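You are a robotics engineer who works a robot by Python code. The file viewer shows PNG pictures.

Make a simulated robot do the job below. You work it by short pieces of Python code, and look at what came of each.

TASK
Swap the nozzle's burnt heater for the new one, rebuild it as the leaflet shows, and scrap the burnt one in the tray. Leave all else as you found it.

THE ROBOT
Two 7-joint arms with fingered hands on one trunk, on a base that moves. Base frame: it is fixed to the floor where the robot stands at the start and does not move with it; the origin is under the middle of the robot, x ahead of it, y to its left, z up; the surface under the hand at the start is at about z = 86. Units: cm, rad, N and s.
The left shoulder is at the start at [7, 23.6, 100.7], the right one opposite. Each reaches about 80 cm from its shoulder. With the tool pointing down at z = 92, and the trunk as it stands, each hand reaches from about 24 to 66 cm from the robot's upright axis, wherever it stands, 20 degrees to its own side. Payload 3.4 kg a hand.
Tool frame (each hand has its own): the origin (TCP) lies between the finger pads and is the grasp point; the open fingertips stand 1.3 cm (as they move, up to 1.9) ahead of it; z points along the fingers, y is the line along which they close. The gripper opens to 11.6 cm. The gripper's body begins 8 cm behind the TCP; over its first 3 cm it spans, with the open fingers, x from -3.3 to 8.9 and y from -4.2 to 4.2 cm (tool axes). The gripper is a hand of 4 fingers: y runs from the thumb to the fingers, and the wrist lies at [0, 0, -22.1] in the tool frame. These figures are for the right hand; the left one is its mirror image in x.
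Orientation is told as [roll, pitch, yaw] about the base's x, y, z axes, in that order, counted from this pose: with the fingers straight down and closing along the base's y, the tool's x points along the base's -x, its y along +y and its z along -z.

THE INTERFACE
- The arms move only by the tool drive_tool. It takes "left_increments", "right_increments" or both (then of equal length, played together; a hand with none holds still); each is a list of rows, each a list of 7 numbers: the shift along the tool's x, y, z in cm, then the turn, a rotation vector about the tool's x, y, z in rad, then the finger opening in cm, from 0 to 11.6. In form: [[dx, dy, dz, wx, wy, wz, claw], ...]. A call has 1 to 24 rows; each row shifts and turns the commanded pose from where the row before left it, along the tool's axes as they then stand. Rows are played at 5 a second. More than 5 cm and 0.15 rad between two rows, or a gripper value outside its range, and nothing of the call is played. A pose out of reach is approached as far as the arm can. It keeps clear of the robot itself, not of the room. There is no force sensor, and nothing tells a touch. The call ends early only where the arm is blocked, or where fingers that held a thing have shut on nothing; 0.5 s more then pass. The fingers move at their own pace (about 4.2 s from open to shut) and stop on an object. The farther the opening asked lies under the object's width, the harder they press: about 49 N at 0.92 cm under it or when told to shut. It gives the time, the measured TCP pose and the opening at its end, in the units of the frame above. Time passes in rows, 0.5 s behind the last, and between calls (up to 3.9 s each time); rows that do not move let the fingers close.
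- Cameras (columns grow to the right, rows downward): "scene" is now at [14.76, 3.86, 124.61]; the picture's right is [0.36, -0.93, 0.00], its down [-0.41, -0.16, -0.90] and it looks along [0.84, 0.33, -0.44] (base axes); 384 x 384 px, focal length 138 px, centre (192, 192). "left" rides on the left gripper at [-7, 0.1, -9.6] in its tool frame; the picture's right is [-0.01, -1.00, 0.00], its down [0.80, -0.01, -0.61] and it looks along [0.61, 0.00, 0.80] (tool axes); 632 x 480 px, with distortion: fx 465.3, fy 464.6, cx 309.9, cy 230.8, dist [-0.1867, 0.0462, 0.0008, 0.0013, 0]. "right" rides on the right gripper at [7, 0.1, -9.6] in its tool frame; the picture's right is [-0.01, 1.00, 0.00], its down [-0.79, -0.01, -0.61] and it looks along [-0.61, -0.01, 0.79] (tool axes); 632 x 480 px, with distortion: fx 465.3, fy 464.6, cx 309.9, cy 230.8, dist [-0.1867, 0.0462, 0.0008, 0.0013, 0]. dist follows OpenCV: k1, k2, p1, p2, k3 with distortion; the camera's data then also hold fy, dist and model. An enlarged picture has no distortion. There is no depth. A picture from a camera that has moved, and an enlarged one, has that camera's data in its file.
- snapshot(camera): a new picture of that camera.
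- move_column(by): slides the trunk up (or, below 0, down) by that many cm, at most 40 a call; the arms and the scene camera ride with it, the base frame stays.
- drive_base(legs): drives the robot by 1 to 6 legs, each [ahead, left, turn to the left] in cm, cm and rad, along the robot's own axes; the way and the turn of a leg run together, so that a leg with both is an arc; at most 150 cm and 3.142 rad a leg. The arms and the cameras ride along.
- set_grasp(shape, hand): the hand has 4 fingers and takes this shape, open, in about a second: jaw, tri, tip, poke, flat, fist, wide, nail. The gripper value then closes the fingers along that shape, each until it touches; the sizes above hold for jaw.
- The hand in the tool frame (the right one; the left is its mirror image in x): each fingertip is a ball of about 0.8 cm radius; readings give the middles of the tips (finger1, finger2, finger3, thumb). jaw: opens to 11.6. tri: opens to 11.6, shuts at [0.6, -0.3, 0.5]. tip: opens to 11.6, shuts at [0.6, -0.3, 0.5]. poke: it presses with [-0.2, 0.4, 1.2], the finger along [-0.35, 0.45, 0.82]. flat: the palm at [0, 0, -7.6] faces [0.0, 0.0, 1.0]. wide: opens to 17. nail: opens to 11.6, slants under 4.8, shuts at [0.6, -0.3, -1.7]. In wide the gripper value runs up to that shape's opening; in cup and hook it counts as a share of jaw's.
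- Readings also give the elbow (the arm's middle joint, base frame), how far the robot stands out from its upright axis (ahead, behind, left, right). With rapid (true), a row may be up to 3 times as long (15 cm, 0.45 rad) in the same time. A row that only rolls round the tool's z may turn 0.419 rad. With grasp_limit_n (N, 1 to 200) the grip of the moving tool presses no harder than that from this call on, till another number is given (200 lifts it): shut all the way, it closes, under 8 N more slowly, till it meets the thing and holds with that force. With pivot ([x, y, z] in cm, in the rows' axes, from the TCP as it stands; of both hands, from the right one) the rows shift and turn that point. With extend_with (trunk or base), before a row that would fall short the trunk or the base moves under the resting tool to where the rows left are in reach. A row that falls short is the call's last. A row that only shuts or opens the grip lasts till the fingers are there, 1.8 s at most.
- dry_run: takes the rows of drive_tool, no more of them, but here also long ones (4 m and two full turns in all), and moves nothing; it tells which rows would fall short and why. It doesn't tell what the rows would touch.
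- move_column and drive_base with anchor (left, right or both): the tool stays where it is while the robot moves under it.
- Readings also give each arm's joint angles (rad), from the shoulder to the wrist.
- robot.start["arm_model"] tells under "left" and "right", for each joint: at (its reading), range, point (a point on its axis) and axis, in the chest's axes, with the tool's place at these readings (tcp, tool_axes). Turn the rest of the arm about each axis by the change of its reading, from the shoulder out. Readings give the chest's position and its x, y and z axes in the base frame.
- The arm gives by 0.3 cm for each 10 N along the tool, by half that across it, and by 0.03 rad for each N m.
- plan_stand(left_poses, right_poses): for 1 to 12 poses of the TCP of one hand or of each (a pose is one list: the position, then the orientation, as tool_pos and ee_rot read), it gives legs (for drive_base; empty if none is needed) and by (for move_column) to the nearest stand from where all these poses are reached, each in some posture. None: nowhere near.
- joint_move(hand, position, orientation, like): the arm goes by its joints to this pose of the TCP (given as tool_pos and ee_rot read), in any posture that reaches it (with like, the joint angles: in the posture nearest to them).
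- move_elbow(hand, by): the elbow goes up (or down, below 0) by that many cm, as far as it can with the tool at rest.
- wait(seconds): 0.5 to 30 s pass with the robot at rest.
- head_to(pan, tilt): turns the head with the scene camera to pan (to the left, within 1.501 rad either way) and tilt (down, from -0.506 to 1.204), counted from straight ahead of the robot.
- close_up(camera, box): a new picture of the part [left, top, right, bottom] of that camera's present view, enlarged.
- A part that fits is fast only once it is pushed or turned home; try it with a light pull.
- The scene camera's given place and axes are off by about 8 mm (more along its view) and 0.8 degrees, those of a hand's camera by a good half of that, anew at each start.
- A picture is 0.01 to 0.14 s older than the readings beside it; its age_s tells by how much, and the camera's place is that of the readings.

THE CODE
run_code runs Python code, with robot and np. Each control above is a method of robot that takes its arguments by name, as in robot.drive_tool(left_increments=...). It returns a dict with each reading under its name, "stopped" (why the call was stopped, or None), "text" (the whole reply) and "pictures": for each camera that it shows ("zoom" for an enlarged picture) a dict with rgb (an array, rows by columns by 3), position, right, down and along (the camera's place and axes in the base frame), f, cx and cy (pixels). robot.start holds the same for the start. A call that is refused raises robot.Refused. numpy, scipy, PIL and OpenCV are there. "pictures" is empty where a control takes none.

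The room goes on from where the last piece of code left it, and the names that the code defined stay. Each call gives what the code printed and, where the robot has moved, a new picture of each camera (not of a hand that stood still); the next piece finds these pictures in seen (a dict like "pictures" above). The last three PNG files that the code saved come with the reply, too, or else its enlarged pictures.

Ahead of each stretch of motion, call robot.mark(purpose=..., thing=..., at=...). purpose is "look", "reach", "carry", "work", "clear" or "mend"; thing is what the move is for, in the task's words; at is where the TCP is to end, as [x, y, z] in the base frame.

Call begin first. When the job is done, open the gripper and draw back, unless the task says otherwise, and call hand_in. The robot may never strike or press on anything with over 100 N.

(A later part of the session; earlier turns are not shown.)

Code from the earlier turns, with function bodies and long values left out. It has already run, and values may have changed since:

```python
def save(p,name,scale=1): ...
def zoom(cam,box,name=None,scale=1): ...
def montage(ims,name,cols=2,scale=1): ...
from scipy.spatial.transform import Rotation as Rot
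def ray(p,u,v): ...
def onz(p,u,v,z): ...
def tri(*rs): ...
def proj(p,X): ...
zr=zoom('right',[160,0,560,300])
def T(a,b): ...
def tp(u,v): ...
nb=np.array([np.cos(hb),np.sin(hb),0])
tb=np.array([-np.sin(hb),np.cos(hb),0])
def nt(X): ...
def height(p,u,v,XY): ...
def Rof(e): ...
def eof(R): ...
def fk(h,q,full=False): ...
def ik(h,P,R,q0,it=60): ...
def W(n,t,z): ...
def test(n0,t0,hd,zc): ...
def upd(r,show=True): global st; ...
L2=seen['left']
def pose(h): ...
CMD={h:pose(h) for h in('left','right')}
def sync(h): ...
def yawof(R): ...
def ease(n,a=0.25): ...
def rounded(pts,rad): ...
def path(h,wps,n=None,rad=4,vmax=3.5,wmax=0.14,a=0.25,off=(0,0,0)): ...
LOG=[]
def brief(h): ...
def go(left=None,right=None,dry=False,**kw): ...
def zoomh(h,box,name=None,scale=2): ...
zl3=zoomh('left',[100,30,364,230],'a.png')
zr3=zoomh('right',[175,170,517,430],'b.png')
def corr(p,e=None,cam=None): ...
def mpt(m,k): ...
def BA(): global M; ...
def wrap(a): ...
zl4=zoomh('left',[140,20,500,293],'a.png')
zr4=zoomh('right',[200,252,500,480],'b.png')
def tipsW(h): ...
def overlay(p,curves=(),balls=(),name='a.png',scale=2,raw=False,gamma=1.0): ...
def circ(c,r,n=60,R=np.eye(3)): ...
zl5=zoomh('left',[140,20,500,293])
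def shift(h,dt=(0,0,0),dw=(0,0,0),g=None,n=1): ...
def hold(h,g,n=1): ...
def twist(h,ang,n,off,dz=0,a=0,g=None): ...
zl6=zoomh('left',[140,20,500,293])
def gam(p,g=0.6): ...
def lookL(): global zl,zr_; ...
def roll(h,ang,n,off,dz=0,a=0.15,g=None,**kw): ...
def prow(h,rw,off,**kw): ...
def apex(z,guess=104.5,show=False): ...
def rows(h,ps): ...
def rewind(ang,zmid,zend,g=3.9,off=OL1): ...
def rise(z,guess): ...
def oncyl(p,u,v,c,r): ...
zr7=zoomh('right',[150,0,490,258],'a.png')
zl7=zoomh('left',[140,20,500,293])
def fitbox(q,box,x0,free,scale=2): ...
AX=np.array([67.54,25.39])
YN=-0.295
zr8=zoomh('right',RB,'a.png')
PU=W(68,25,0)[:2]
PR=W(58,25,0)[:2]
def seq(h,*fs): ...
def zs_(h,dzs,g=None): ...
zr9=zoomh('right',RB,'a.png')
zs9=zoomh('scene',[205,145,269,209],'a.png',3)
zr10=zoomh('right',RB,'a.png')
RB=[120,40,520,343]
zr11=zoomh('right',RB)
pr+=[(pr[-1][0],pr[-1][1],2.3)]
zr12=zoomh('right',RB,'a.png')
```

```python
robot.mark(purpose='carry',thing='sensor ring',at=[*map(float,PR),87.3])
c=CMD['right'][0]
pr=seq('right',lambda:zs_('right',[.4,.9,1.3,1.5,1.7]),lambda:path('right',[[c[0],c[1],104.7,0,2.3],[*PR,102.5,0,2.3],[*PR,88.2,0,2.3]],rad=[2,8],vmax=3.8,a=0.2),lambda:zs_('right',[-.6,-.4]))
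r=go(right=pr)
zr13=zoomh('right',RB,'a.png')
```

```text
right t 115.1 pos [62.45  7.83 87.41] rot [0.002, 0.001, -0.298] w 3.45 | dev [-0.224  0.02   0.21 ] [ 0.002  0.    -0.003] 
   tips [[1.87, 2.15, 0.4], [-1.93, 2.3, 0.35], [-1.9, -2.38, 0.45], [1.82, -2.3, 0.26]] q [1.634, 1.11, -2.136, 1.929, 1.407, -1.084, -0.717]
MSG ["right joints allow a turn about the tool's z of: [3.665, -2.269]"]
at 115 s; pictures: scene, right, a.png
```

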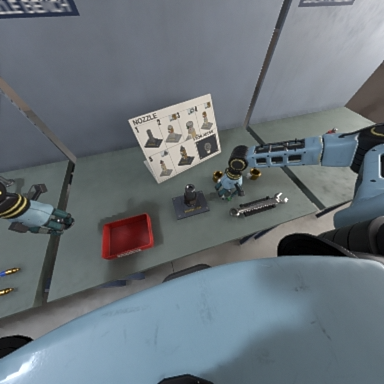

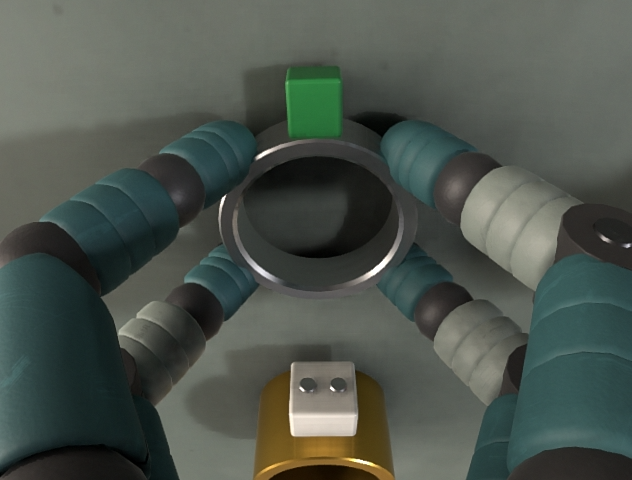

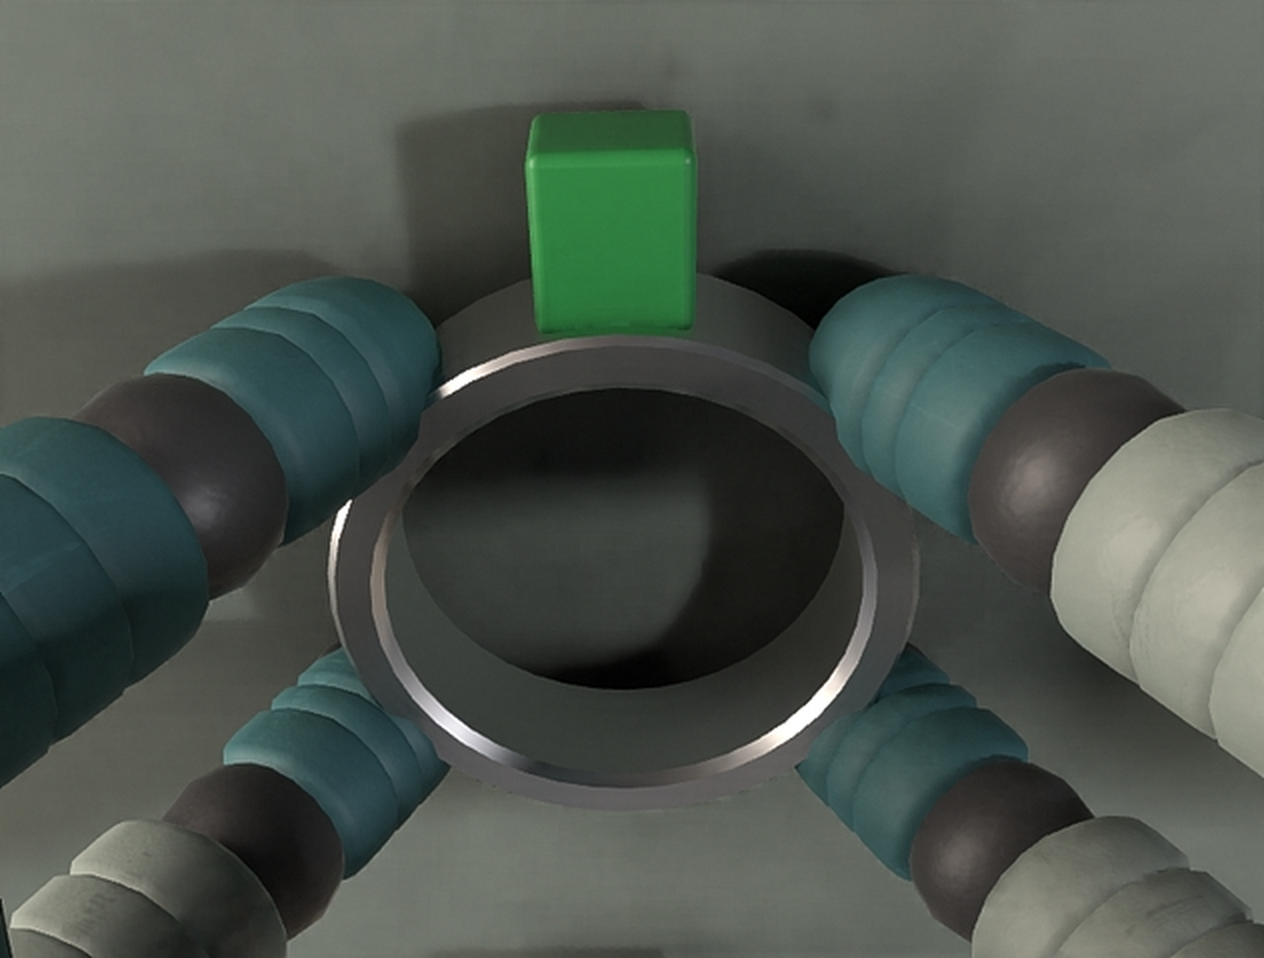

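```python
robot.mark(purpose='clear',thing='sensor ring',at=[*map(float,PR),87.4])
r=go(right=hold('right',5.8));D_ring=pose('right');zr14=zoomh('right',RB)
CMD['right']=(CMD['right'][0]+np.array([-0.06,0.04,0.2]),CMD['right'][1])
AXR=np.array([67.56,25.32])
robot.mark(purpose='reach',thing='burnt heater',at=[*map(float,AXR),94.3])
pr=path('right',[[*PR,104.5,0,5.8],[*AXR,105,0,5.8],[*AXR,94.3,0,5.8]],rad=[9,3],vmax=3.8,a=0.2)
print(len(pr),[np.round(nt(p[0]),1).tolist() for p in pr])
r=go(right=pr)
zr15=zoomh('right',RB)
montage([zr14,gam(zr15,.7)],'a.png',2,1.5)
```

```text
right t 116.7 pos [62.43  7.81 87.38] rot [0.003, 0.001, -0.298] w 5.88 | dev [-0.244  0.     0.18 ] [ 0.003  0.    -0.003] 
   tips [[1.93, 3.85, 0.46], [-1.9, 3.75, 0.53], [-1.89, -3.71, 0.44], [1.86, -3.85, 0.46]] q [1.632, 1.11, -2.136, 1.929, 1.407, -1.084, -0.717]
MSG ["right joints allow a turn about the tool's z of: [3.665, -2.269]"]
13 [[57.9, 25.0, 88.7], [57.9, 25.0, 91.4], [58.0, 25.0, 95.1], [58.0, 25.4, 98.8], [58.0, 27.1, 102.1], [57.9, 30.2, 104.1], [57.9, 33.8, 104.7], [57.9, 37.5, 104.8], [57.8, 41.3, 104.8], [57.8, 43.2, 102.0], [57.8, 43.2, 98.3], [57.8, 43.2, 95.6], [57.8, 43.2, 94.3]]
right t 119.9 pos [67.5  25.32 94.35] rot [0.002, 0.001, -0.298] w 5.88 | dev [-0.06  0.    0.05] [ 0.002  0.    -0.003] 
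   tips [[1.9, 3.76, 0.5], [-1.9, 3.75, 0.53], [-1.89, -3.71, 0.44], [1.86, -3.85, 0.46]] q [1.731, 0.627, -2.004, 1.962, 1.564, -1.21, -0.262]
MSG ["right joints allow a turn about the tool's z of: [3.142, -2.618]"]
at 120 s; pictures: scene, right, a.png
```

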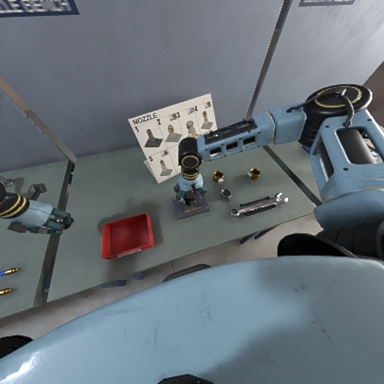

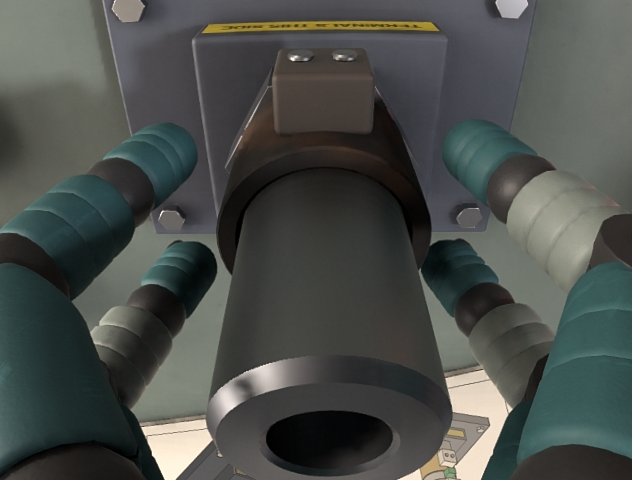

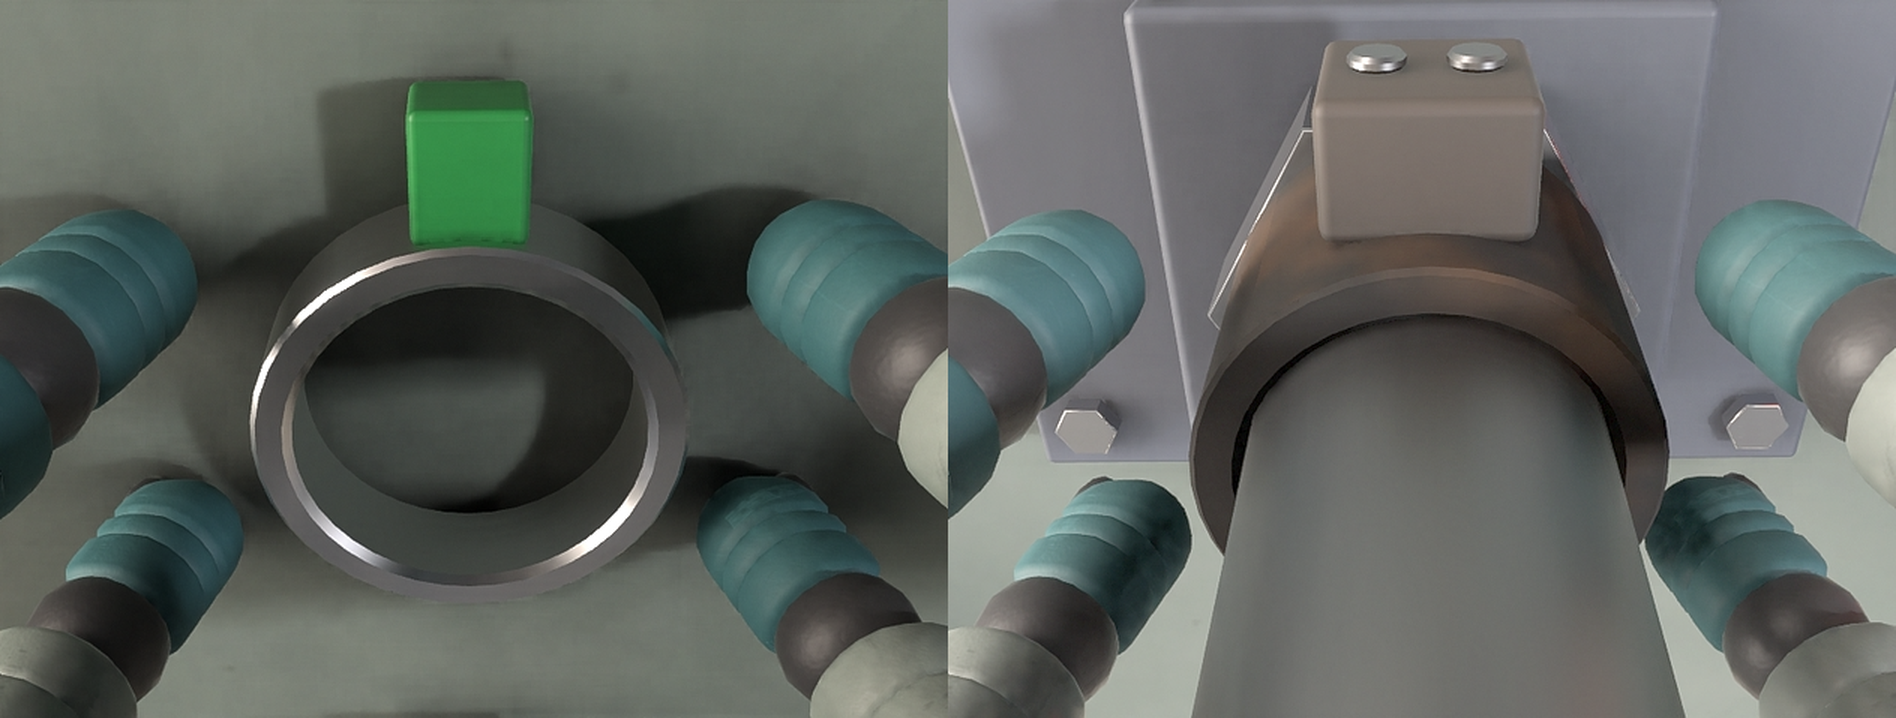

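```python
pr=shift('right',dt=(0,0.05,0.0),g=5.0);pr+=[(pr[-1][0],pr[-1][1],2.5)]
pr=seq('right',lambda:pr,lambda:zs_('right',[.25,.45]))
r=go(right=pr,grasp_limit_n=20);G_burnt=pose('right')
zr16=zoomh('right',RB,'a.png',1.5);zs16=zoomh('scene',[96,203,162,269],'b.png',2.5)
```

```text
right t 121.9 pos [67.55 25.44 94.82] rot [0.002, 0.001, -0.298] w 3.62 | dev [-0.025  0.072 -0.18 ] [ 0.002  0.    -0.003] 
   tips [[1.91, 2.22, 0.41], [-1.87, 2.33, 0.43], [-1.94, -2.46, 0.35], [1.9, -2.45, 0.32]] q [1.738, 0.628, -1.991, 1.965, 1.573, -1.22, -0.26]
MSG ["right joints allow a turn about the tool's z of: [3.316, -2.618]"]
at 122 s; pictures: scene, right, a.png, b.png
```

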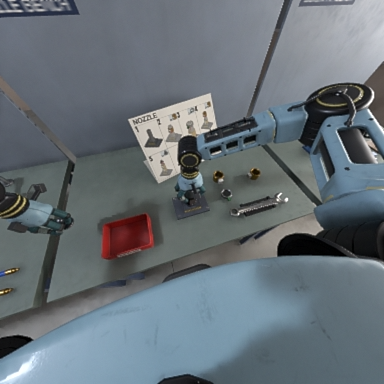

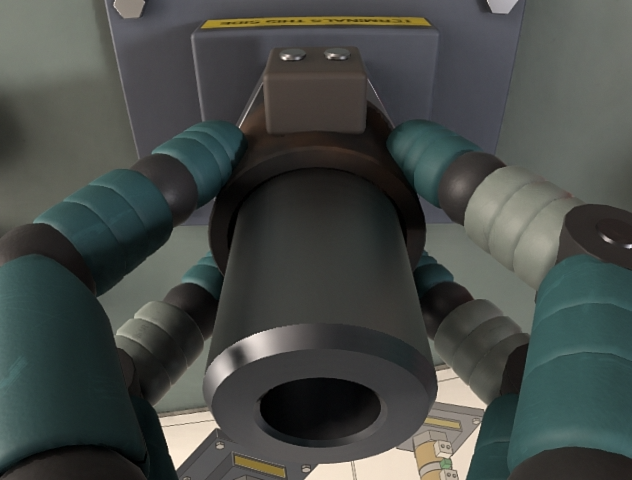

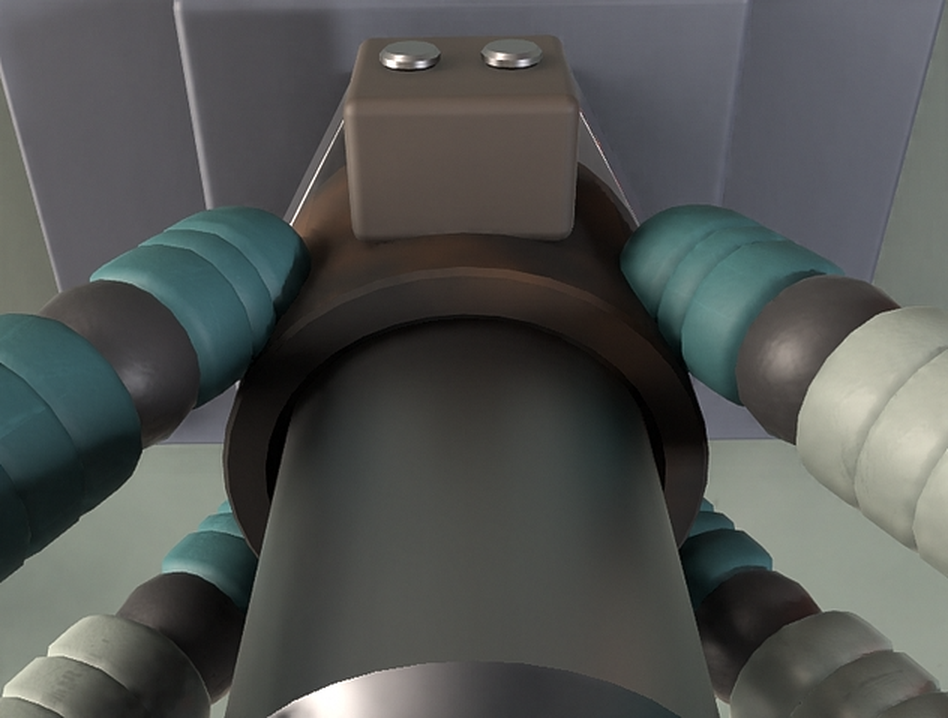

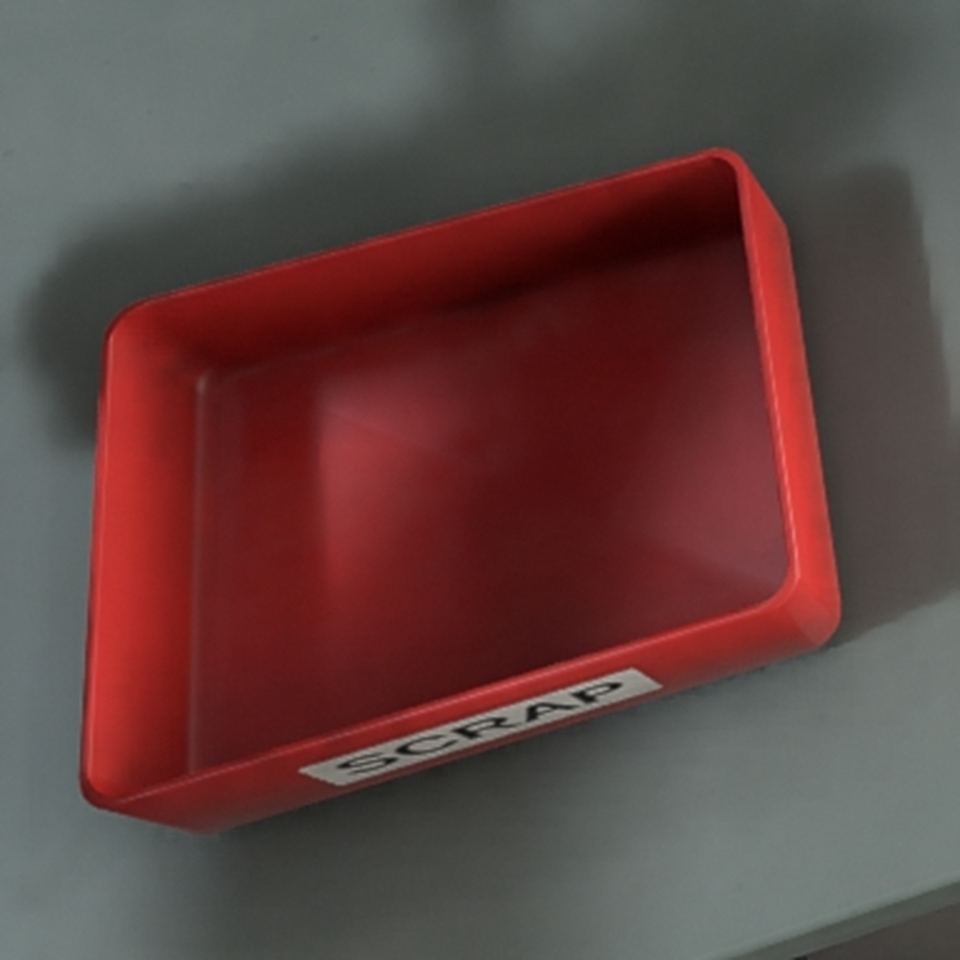

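```python
q=corr(zs16);cs=[onz(q,u/2.5,v/2.5,91.0) for u,v in [(108,310),(738,143),(800,598),(78,815)]]
print([nt(c) for c in cs]);print('foot',nt(onz(q,845/2.5,640/2.5,86.2)))
print(tri(ray(q,738/2.5,143/2.5),ray(corr(L2,cam='left'),589,37)))
TC=np.mean(cs,0);print(nt(TC))
PT=(TC+nb*0.6-tb*0.3)[:2];c=CMD['right'][0]
pr=seq('right',lambda:zs_('right',[.7,1.1,1.4,1.6,1.8,1.9]),lambda:path('right',[[c[0],c[1],106.5,0,2.5],[*PT,104,0,2.5],[*PT,90.6,0,2.5]],rad=[2,8],vmax=3.8,a=0.2),lambda:zs_('right',[-.7,-.4]))
go(right=pr,dry=True);
```

```text
[array([57.785, 78.804, 91.   ]), array([57.434, 62.072, 91.   ]), array([44.624, 62.329, 91.   ]), array([45.008, 79.19 , 91.   ])]
foot [44.593 62.324 86.2  ]
(array([72.474, 43.578, 90.997]), [0.014964594765278531, 0.014964594765271592])
[51.213 70.599 91.   ]
right_increments 21 max step 3.652678157002886 0.0
every row is in reach
right fingertips at the last pose, as now bent (base frame): [[68.4, 55.8, 89.0], [72.0, 54.6, 89.0], [70.6, 50.0, 89.0], [67.0, 51.2, 89.1]]
at 122 s; pictures: scene
```

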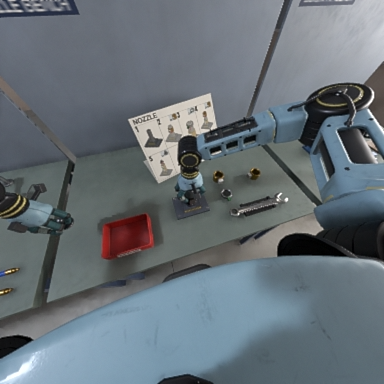

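```python
robot.mark(purpose='carry',thing='burnt heater',at=[*map(float,PT),89.5])
r=go(right=pr)
zr17=zoomh('right',RB,'a.png',1.5);zs17=zoomh('scene',[160,150,270,260],'b.png',2.5)
```

```text
right t 126.8 pos [69.38 53.   89.48] rot [0.002, 0.001, -0.298] w 3.59 | dev [-0.002 -0.034 -0.02 ] [ 0.002  0.    -0.003] 
   tips [[1.91, 2.22, 0.41], [-1.87, 2.33, 0.43], [-1.92, -2.38, 0.38], [1.87, -2.4, 0.3]] q [1.506, -0.321, -1.941, 1.262, 1.62, -1.216, 0.016]
MSG ["right joints allow a turn about the tool's z of: [2.967, -2.967]"]
at 127 s; pictures: scene, right, a.png, b.png
```

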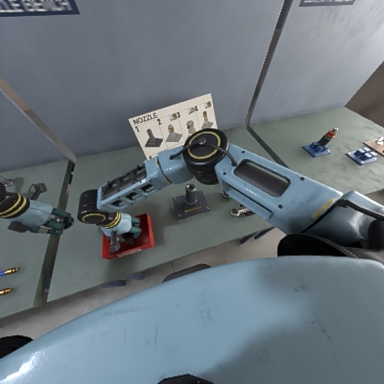

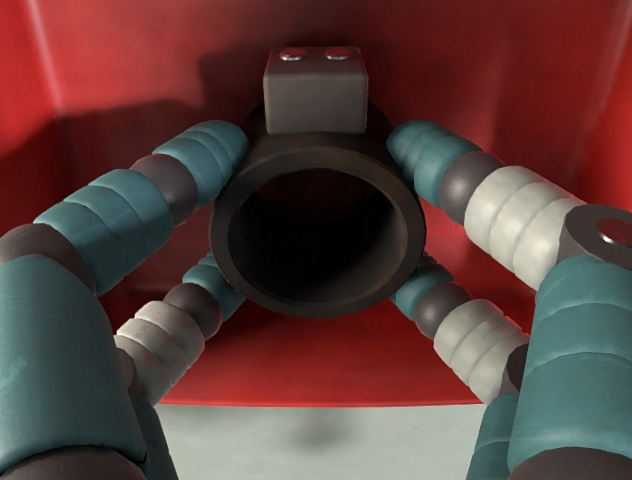

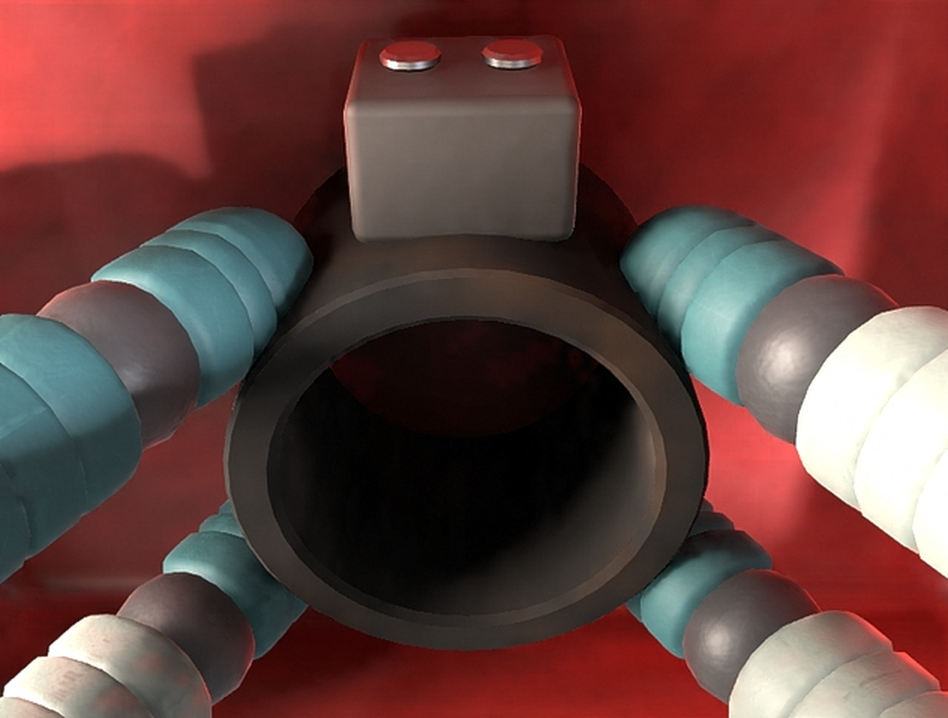

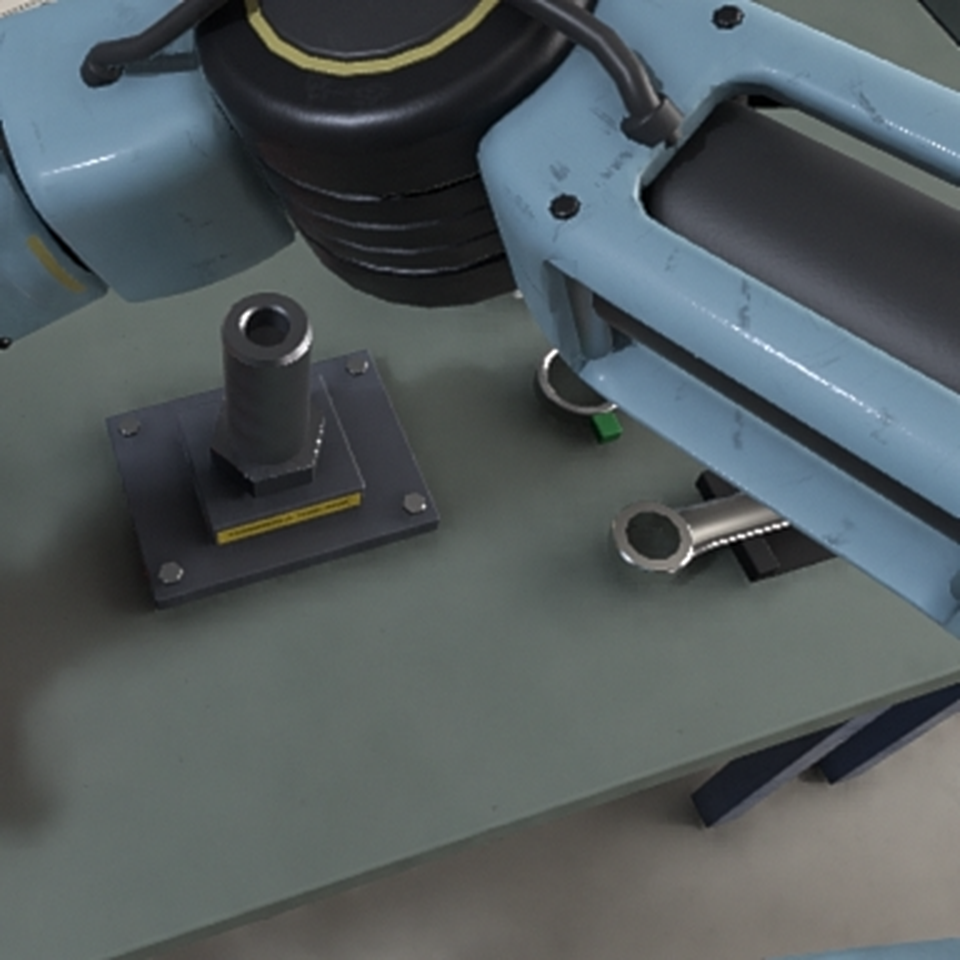

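```python
q=corr(zr);HN=fitbox(q,(121,614,298,756),[62.8,-11.4,89.95,2.58],[0,1,3])[0][:3]
a,b=onz(q,346/2,660/2,89.1),onz(q,334/2,725/2,89.1);m=(a+b)/2-HN
q2=corr(zs9);HN2=fitbox(q2,(817,413,1008,550),[62.8,-11.4,89.95,2.58],[0,1,3])[0]
sm=(onz(q2,757/3,545/3,88.1)+onz(q2,775/3,570/3,88.1))/2-HN2[:3]
print(HN,HN2,np.degrees(np.arctan2(m[1],m[0])),np.linalg.norm(m[:2]),np.degrees(np.arctan2(sm[1],sm[0])),np.linalg.norm(sm[:2]))
YH=np.arctan2(m[1],m[0])-np.pi
robot.mark(purpose='clear',thing='burnt heater',at=[*map(float,PT),89.4])
pr=zs_('right',[-.12]);pr+=[(pr[-1][0],pr[-1][1],5.6)]
r=go(right=pr);zr18=zoomh('right',RB)
dy=YH-yawof(CMD['right'][1])
pr=path('right',[[*PT,105.5,0,5.6],[*HN[:2],105.5,dy*0.95,6.5],[*HN[:2],93.5,dy,6.5]],rad=[11,10],vmax=4.8,a=0.12)
print(len(pr),[np.round(nt(p[0]),1).tolist() for p in pr])
robot.mark(purpose='reach',thing='new heater',at=[*map(float,HN[:2]),89.0])
r=go(right=pr)
zr19=zoomh('right',[150,0,490,258],'a.png');save(zr18,'b.png')
```

```text
[ 62.936 -11.333  89.95 ] [ 50.478 -14.953  89.95    3.475] 77.71053413566969 3.836956079040804 28.46863419147908 15.360832688352723
right t 129.5 pos [69.38 52.95 89.45] rot [0.002, 0.001, -0.298] w 5.64 | dev [-0.002 -0.084  0.07 ] [ 0.002  0.    -0.003] 
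   tips [[1.98, 3.6, 0.4], [-1.94, 3.54, 0.36], [-1.9, -3.58, 0.41], [1.83, -3.74, 0.35]] q [1.506, -0.319, -1.941, 1.262, 1.618, -1.216, 0.016]
MSG ["right joints allow a turn about the tool's z of: [2.967, -2.967]"]
20 [[51.8, 70.3, 91.0], [51.8, 70.3, 94.6], [51.9, 69.6, 99.2], [52.4, 67.2, 103.1], [53.1, 63.1, 105.1], [54.0, 58.6, 105.5], [54.8, 54.0, 105.5], [55.7, 49.5, 105.5], [56.5, 44.9, 105.5], [57.4, 40.3, 105.5], [58.2, 35.8, 105.5], [59.1, 31.2, 105.5], [59.9, 26.6, 105.5], [60.8, 22.1, 105.5], [61.6, 17.5, 105.5], [62.4, 13.0, 105.1], [63.2, 9.0, 102.8], [63.5, 7.0, 98.7], [63.6, 6.7, 95.2], [63.6, 6.7, 93.5]]
right t 134.8 pos [ 63.   -11.45  93.43] rot [-0.002, 0.001, -1.791] w 6.34 | dev [ 0.064 -0.117 -0.07 ] [ 0.001  0.002 -0.006] 
   tips [[1.94, 3.98, 0.44], [-1.87, 4.06, 0.37], [-1.87, -3.94, 0.32], [1.84, -3.97, 0.37]] q [1.658, 1.264, -1.96, 1.436, 1.639, -1.271, 0.08]
MSG ["right joints allow a turn about the tool's z of: [2.793, -2.967]"]
at 135 s; pictures: scene, right, a.png, b.png
```

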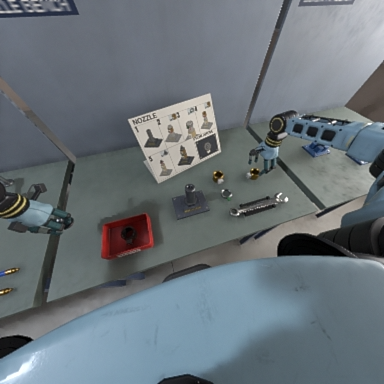

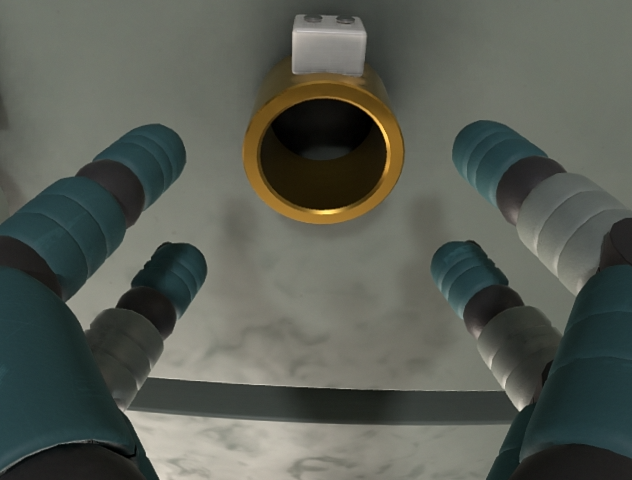

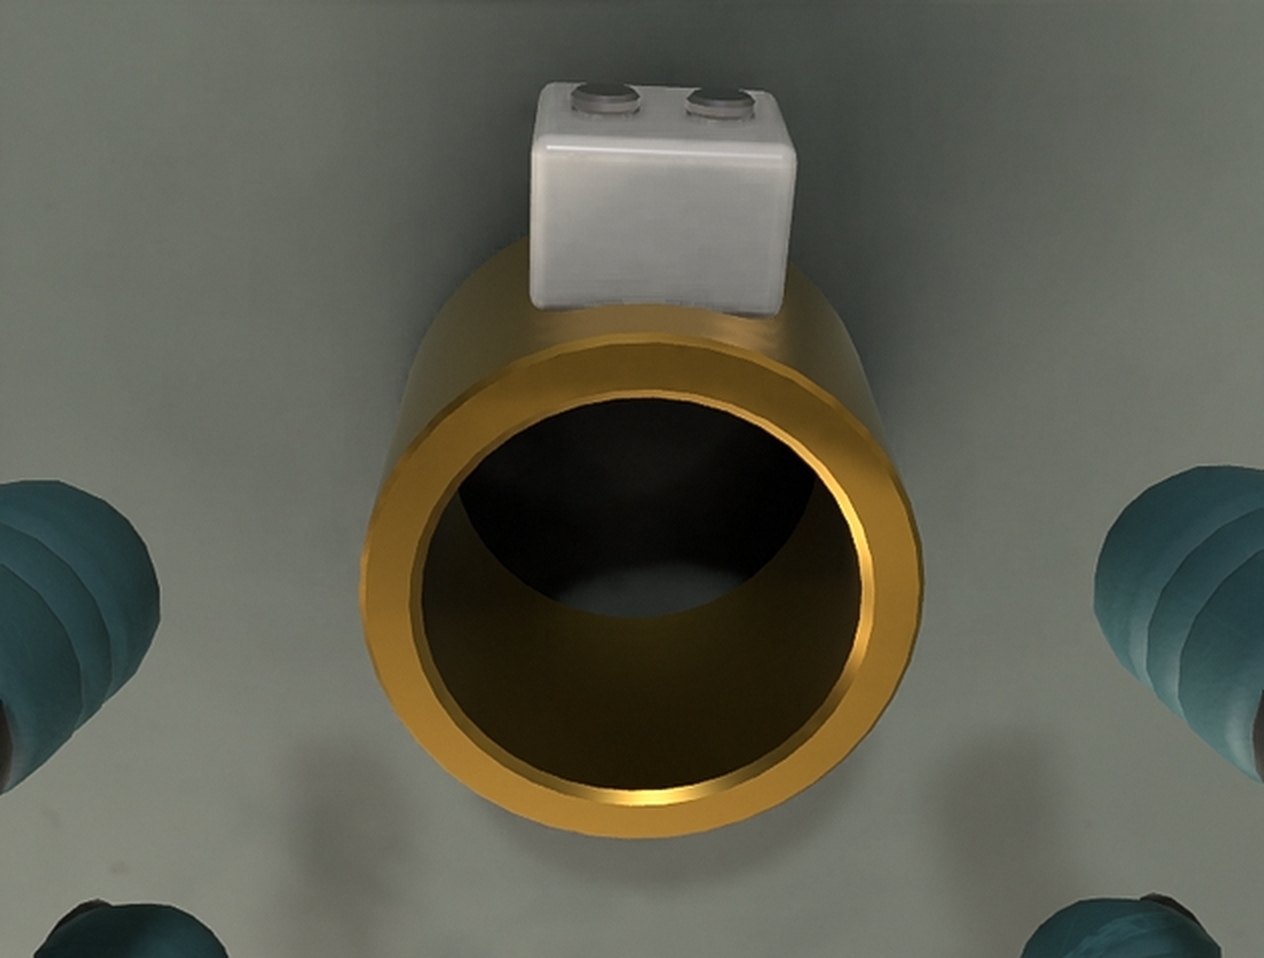

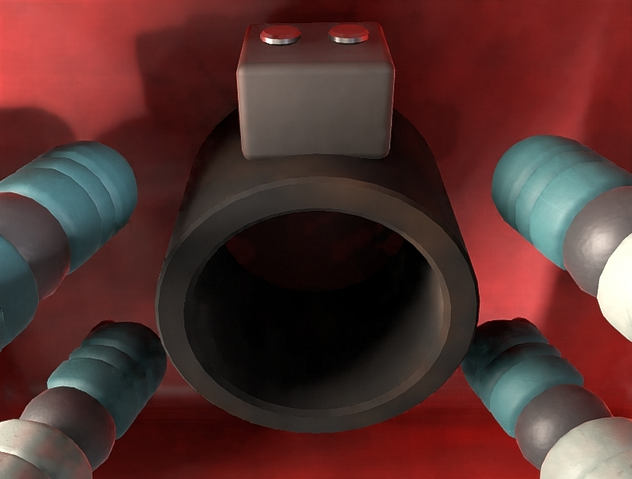

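```python
def camtool(h):
    Ps=[];As=[]
    for r in LOG:
        p=r['pictures'].get(h)
        if p is None: continue
        R=Rof(r[h+'_ee_rot']);Ps.append(R.T@(p['position']-np.array(r[h+'_tool_pos'])));As.append(R.T@np.array([p['right'],p['down'],p['along']]).T)
    if not Ps:
        for p in ([zr3,zr4,zr7,zr8,zr9,zr10,zr11,zr12,zr13,zr14,zr15,zr16,zr17,zr19] if h=='right' else [zl3,zl4,zl5,zl6,zl7,zl]):
            P,R=p['tool'];Ps.append(R.T@(p['position']-P));As.append(R.T@np.array([p['right'],p['down'],p['along']]).T)
    print(h,len(Ps),np.mean(Ps,0),np.std(Ps,0));return np.mean(Ps,0),Rot.from_matrix(np.mean(As,0)).as_matrix()
CT={h:camtool(h) for h in('left','right')}
def tc(p):
    q=dict(p);q['position']=CT[p['cam']][0];q['right'],q['down'],q['along']=CT[p['cam']][1].T;return corr(q)
print('ref upper in grip',fitbox(tc(zr9),(265,443,990,None),[0,0,-1,2.58],[0,1,2])[0])
print('ref upper before',fitbox(tc(zr7),(359,312,908,810),[0,0,4,2.58],[0,1,2])[0])
cN=fitbox(tc(zr19),(360,332,924,839),[0,0,3.4,2.58],[0,1,2]);print('new',cN);cN=cN[0]
def termang(p,a,b,c,s=2,dz=0.8):
    q=tc(p);A=onz(q,a[0]/s,a[1]/s,c[2]+dz);B=onz(q,b[0]/s,b[1]/s,c[2]+dz);m=(A+B)/2-c[:3];e=B-A
    return np.arctan2(m[1],m[0]),np.arctan2(-e[0],e[1])
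ta=termang(zr19,(532,150),(797,160),cN);print(ta)
```

```text
left 6 [-7.032  0.151 -9.581] [0.109 0.072 0.073]
right 14 [ 6.922  0.035 -9.582] [0.064 0.074 0.075]
ref upper in grip [ 0.113 -0.011 -0.982  2.58 ]
ref upper before [-0.004  0.105  4.115  2.58 ]
new (array([-0.001,  0.175,  3.607,  2.58 ]), array([-0.612,  0.617,  0.609, -0.764]))
(np.float64(0.0459732592225575), np.float64(0.04332755117781817))
at 135 s; pictures: none, as the robot has not moved
```

```python
P,R=CMD['right'];T_=P+R@np.array([-0.09,0.17,4.52])
pr=path('right',[[*T_,-0.044,5.6]],n=5);pr+=[(pr[-1][0],pr[-1][1],2.5)]
r=go(right=pr);G_new=pose('right')
RH=[140,30,500,303];RB=[120,40,520,343]
zr20=zoomh('right',RB,'a.png')
```

```text
right t 137.3 pos [ 62.99 -11.42  88.97] rot [0.0, -0.001, -1.831] w 3.58 | dev [-0.093  0.038 -0.01 ] [-0.001  0.    -0.002] 
   tips [[1.94, 2.28, 0.41], [-1.91, 2.49, 0.44], [-1.88, -2.58, 0.41], [1.89, -2.39, 0.27]] q [1.588, 1.203, -2.03, 1.368, 1.669, -1.138, 0.108]
MSG ["right joints allow a turn about the tool's z of: [2.793, -2.967]"]
at 137 s; pictures: scene, right, a.png
```

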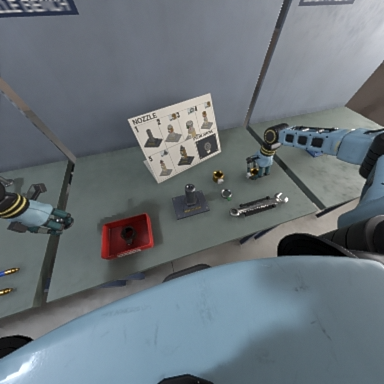

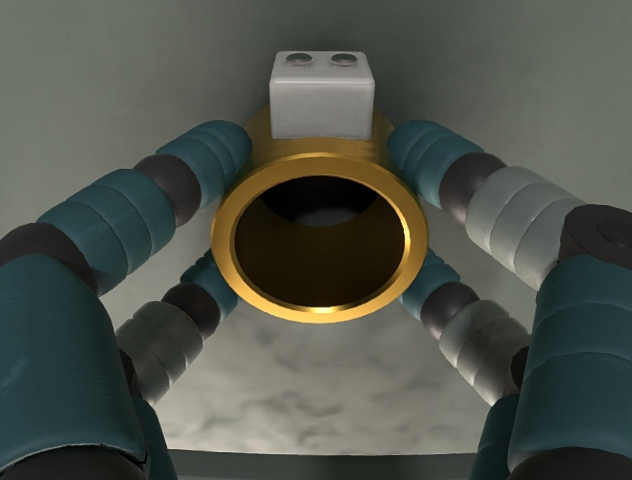

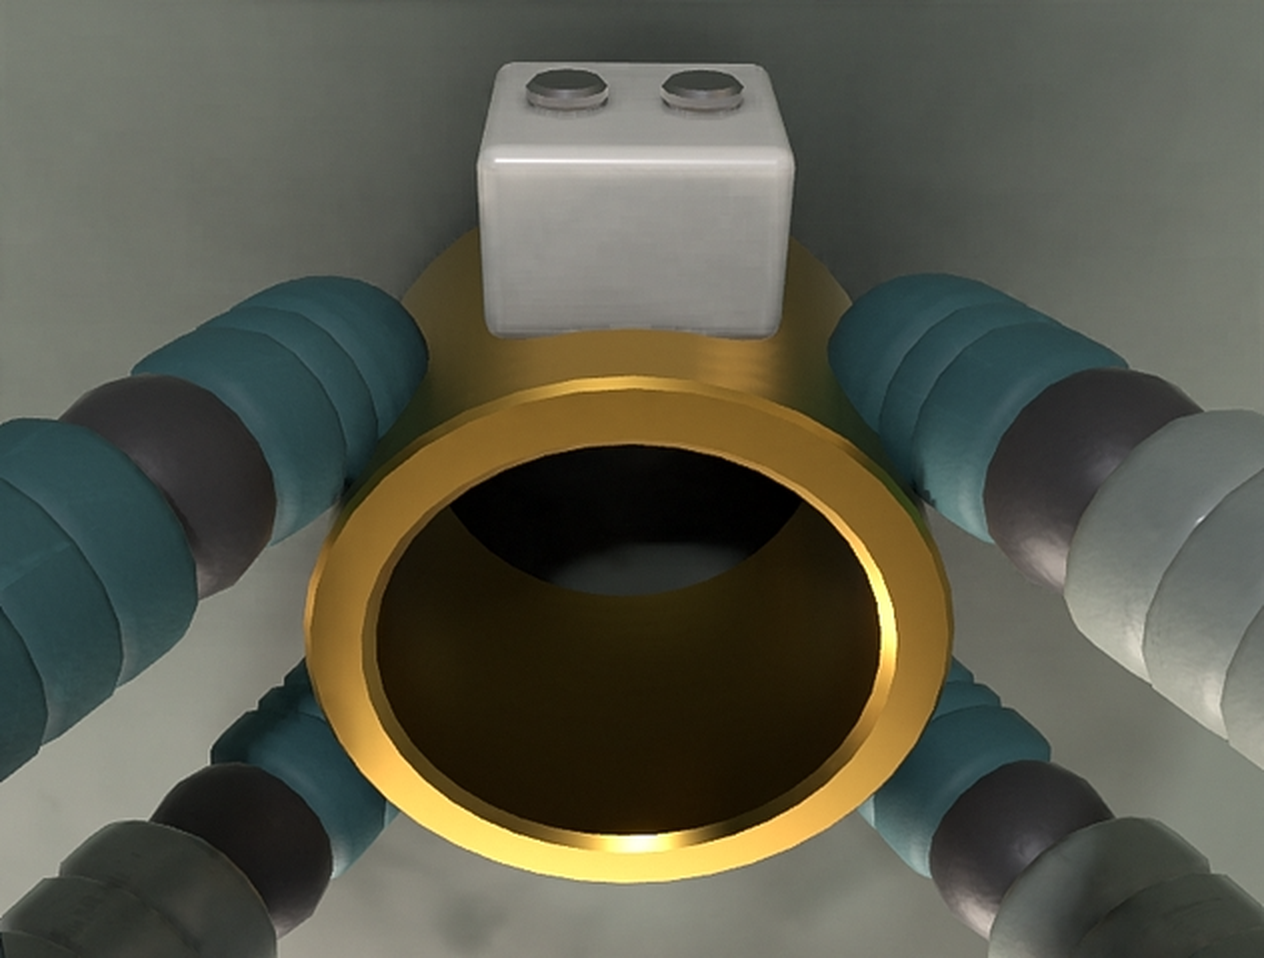

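```python
cN=fitbox(tc(zr20),(304,376,954,884),[0,0,-1,2.58],[0,1,2])[0];print(cN,termang(zr20,(478,160),(795,161),cN))
AXR=np.array([67.57,25.35])
robot.mark(purpose='carry',thing='new heater',at=[*map(float,AXR),94.2])
c=CMD['right'][0];dy=YN-yawof(CMD['right'][1])
pr=path('right',[[c[0],c[1],105,0.1*dy,2.5],[*AXR,107,dy,2.5],[*AXR,103.8,dy,2.5]],rad=[11,2.5],vmax=3.8,a=0.2)
print(len(pr),[np.round(nt(p[0]),1).tolist() for p in pr])
r=go(right=pr)
zr21=zoomh('right',RB);zs21=zoomh('scene',[173,163,209,199],'b.png',2.5)
P,R=pose('right')
def toW(X): P,R=pose('right');return P+np.atleast_2d(X)@R.T
overlay(tc(zr21),[circ([cN[0],cN[1],P[2]-100.4],1.1),circ([cN[0],cN[1],P[2]-100.4],1.78),circ([cN[0],cN[1],cN[2]+3.6],2.02),circ(cN[:3],2.58)],raw=True,gamma=.55);
```

```text
[ 0.076 -0.001 -1.031  2.58 ] (np.float64(0.0137814203019794), np.float64(0.01042385766300282))
16 [[63.8, 6.6, 90.1], [63.8, 6.6, 92.5], [63.8, 6.7, 96.0], [63.6, 7.6, 99.6], [63.3, 9.7, 102.7], [62.8, 12.8, 104.7], [62.2, 16.4, 105.5], [61.6, 20.0, 105.7], [61.0, 23.7, 105.9], [60.4, 27.4, 106.1], [59.8, 31.1, 106.3], [59.2, 34.8, 106.5], [58.6, 38.5, 106.7], [58.0, 41.9, 106.7], [57.8, 43.2, 105.0], [57.8, 43.2, 103.8]]
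right t 141.8 pos [ 67.44  25.27 103.73] rot [0.002, 0.0, -0.296] w 3.54 | dev [-0.13 -0.08 -0.07] [ 0.002 -0.001 -0.001] 
   tips [[1.94, 2.28, 0.41], [-1.91, 2.49, 0.44], [-1.9, -2.49, 0.35], [1.81, -2.29, 0.32]] q [1.822, 0.695, -1.799, 2.007, 1.717, -1.428, -0.29]
MSG ["right joints allow a turn about the tool's z of: [3.316, -2.618]"]
at 142 s; pictures: scene, right, b.png, a.png
```

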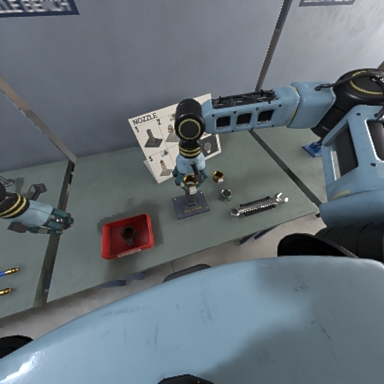

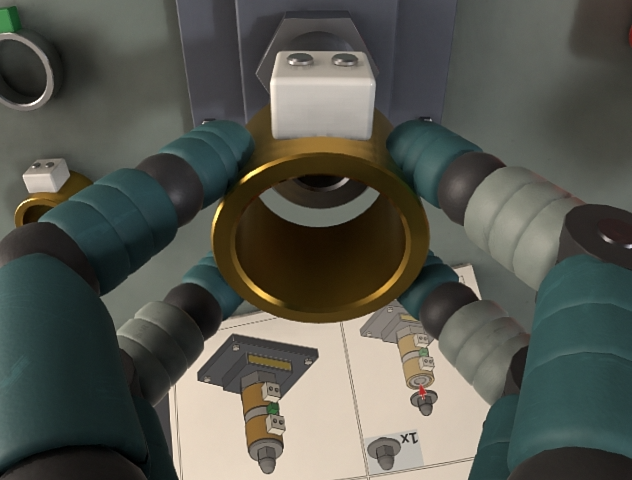

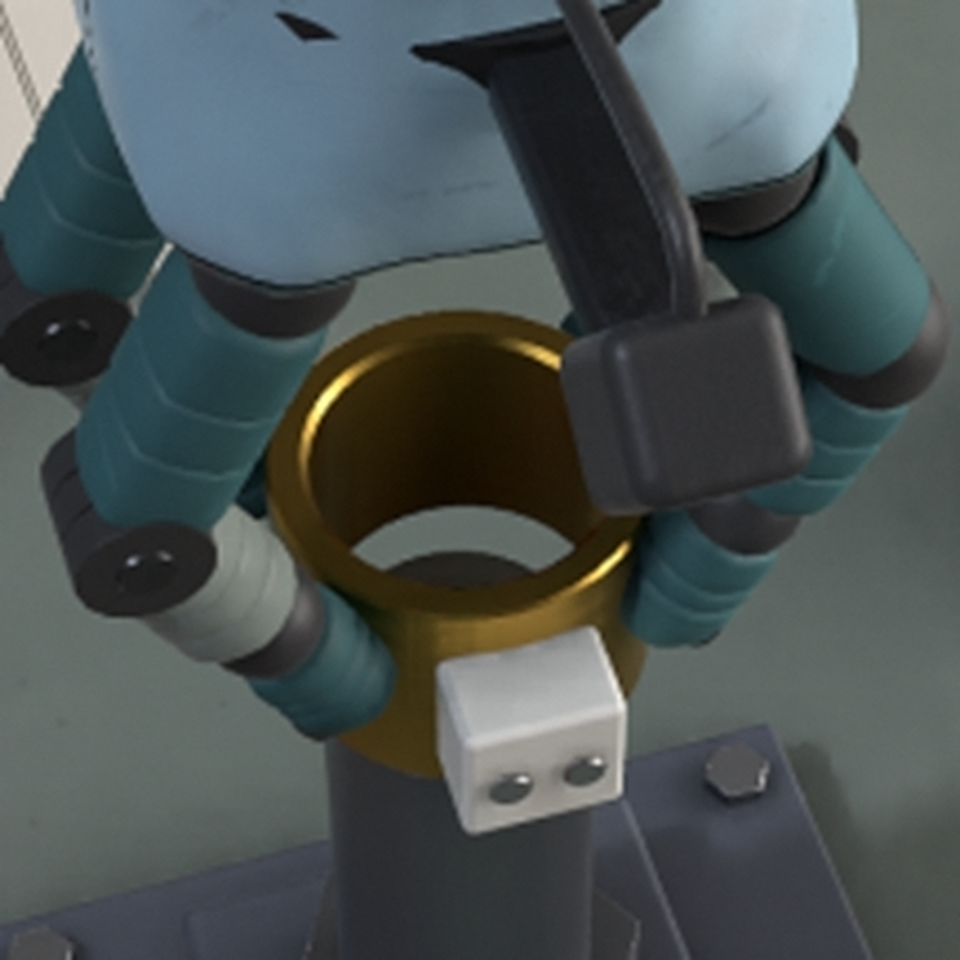

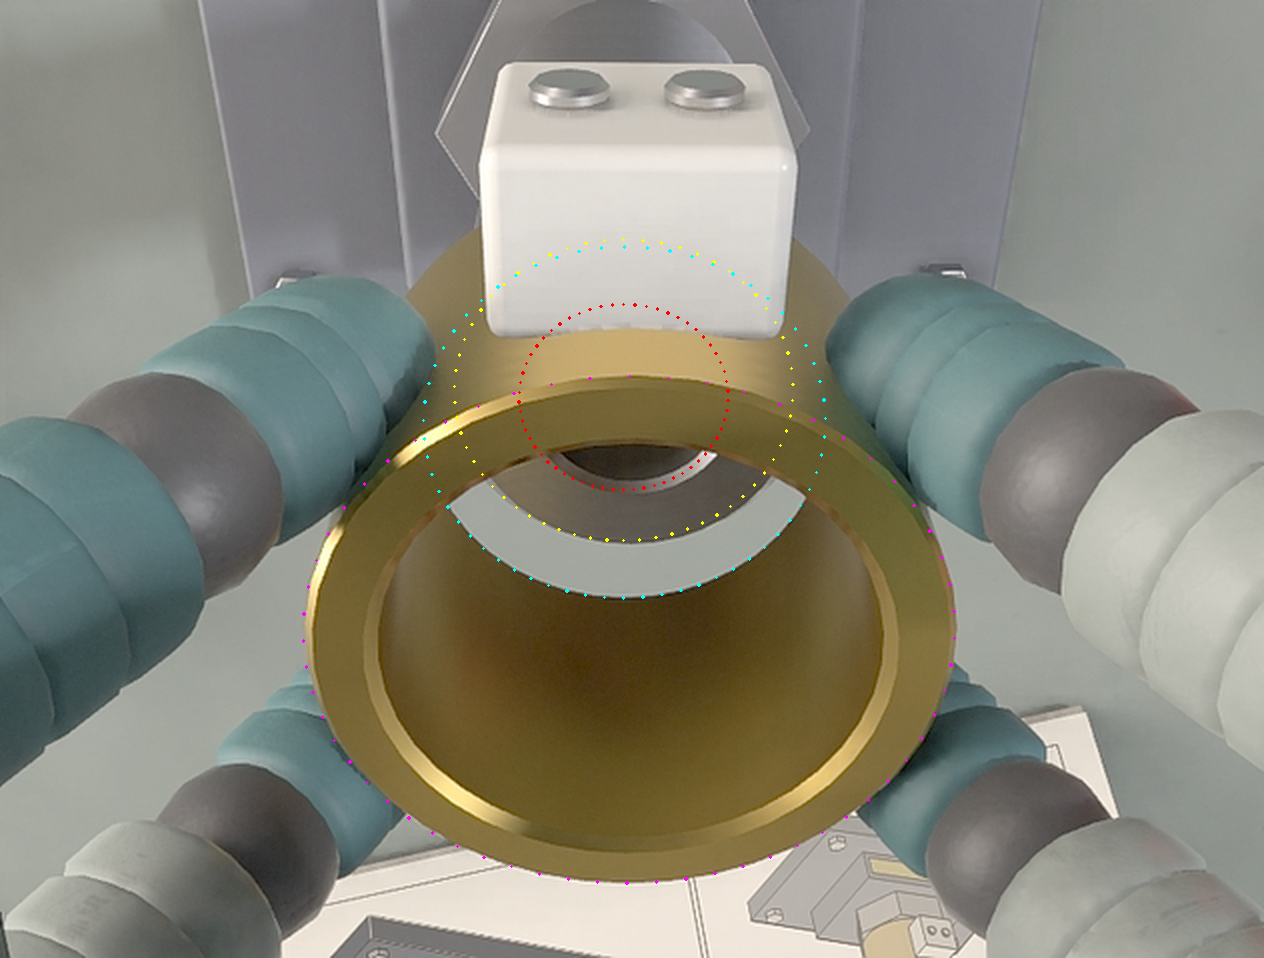

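```python
pr=seq('right',lambda:shift('right',dt=(-0.07,0.07,0.3)),lambda:zs_('right',[-.3,-.4,-.4]))
r=go(right=pr)
zr22=zoomh('right',RB);P,R=pose('right')
overlay(tc(zr22),[circ([cN[0],cN[1],P[2]-100.4],1.1),circ([cN[0],cN[1],P[2]-100.4],1.78),circ(cN[:3],2.58)],raw=True,gamma=.55,scale=1.5);
```

```text
right t 143.2 pos [ 67.65  25.34 102.22] rot [0.002, 0.002, -0.296] w 3.54 | dev [-0.007 -0.057 -0.18 ] [ 0.002  0.001 -0.001] 
   tips [[1.94, 2.28, 0.41], [-1.91, 2.49, 0.44], [-1.9, -2.49, 0.35], [1.81, -2.29, 0.32]] q [1.815, 0.682, -1.836, 2.004, 1.698, -1.391, -0.286]
MSG ["right joints allow a turn about the tool's z of: [3.316, -2.618]"]
at 143 s; pictures: scene, right, a.png
```

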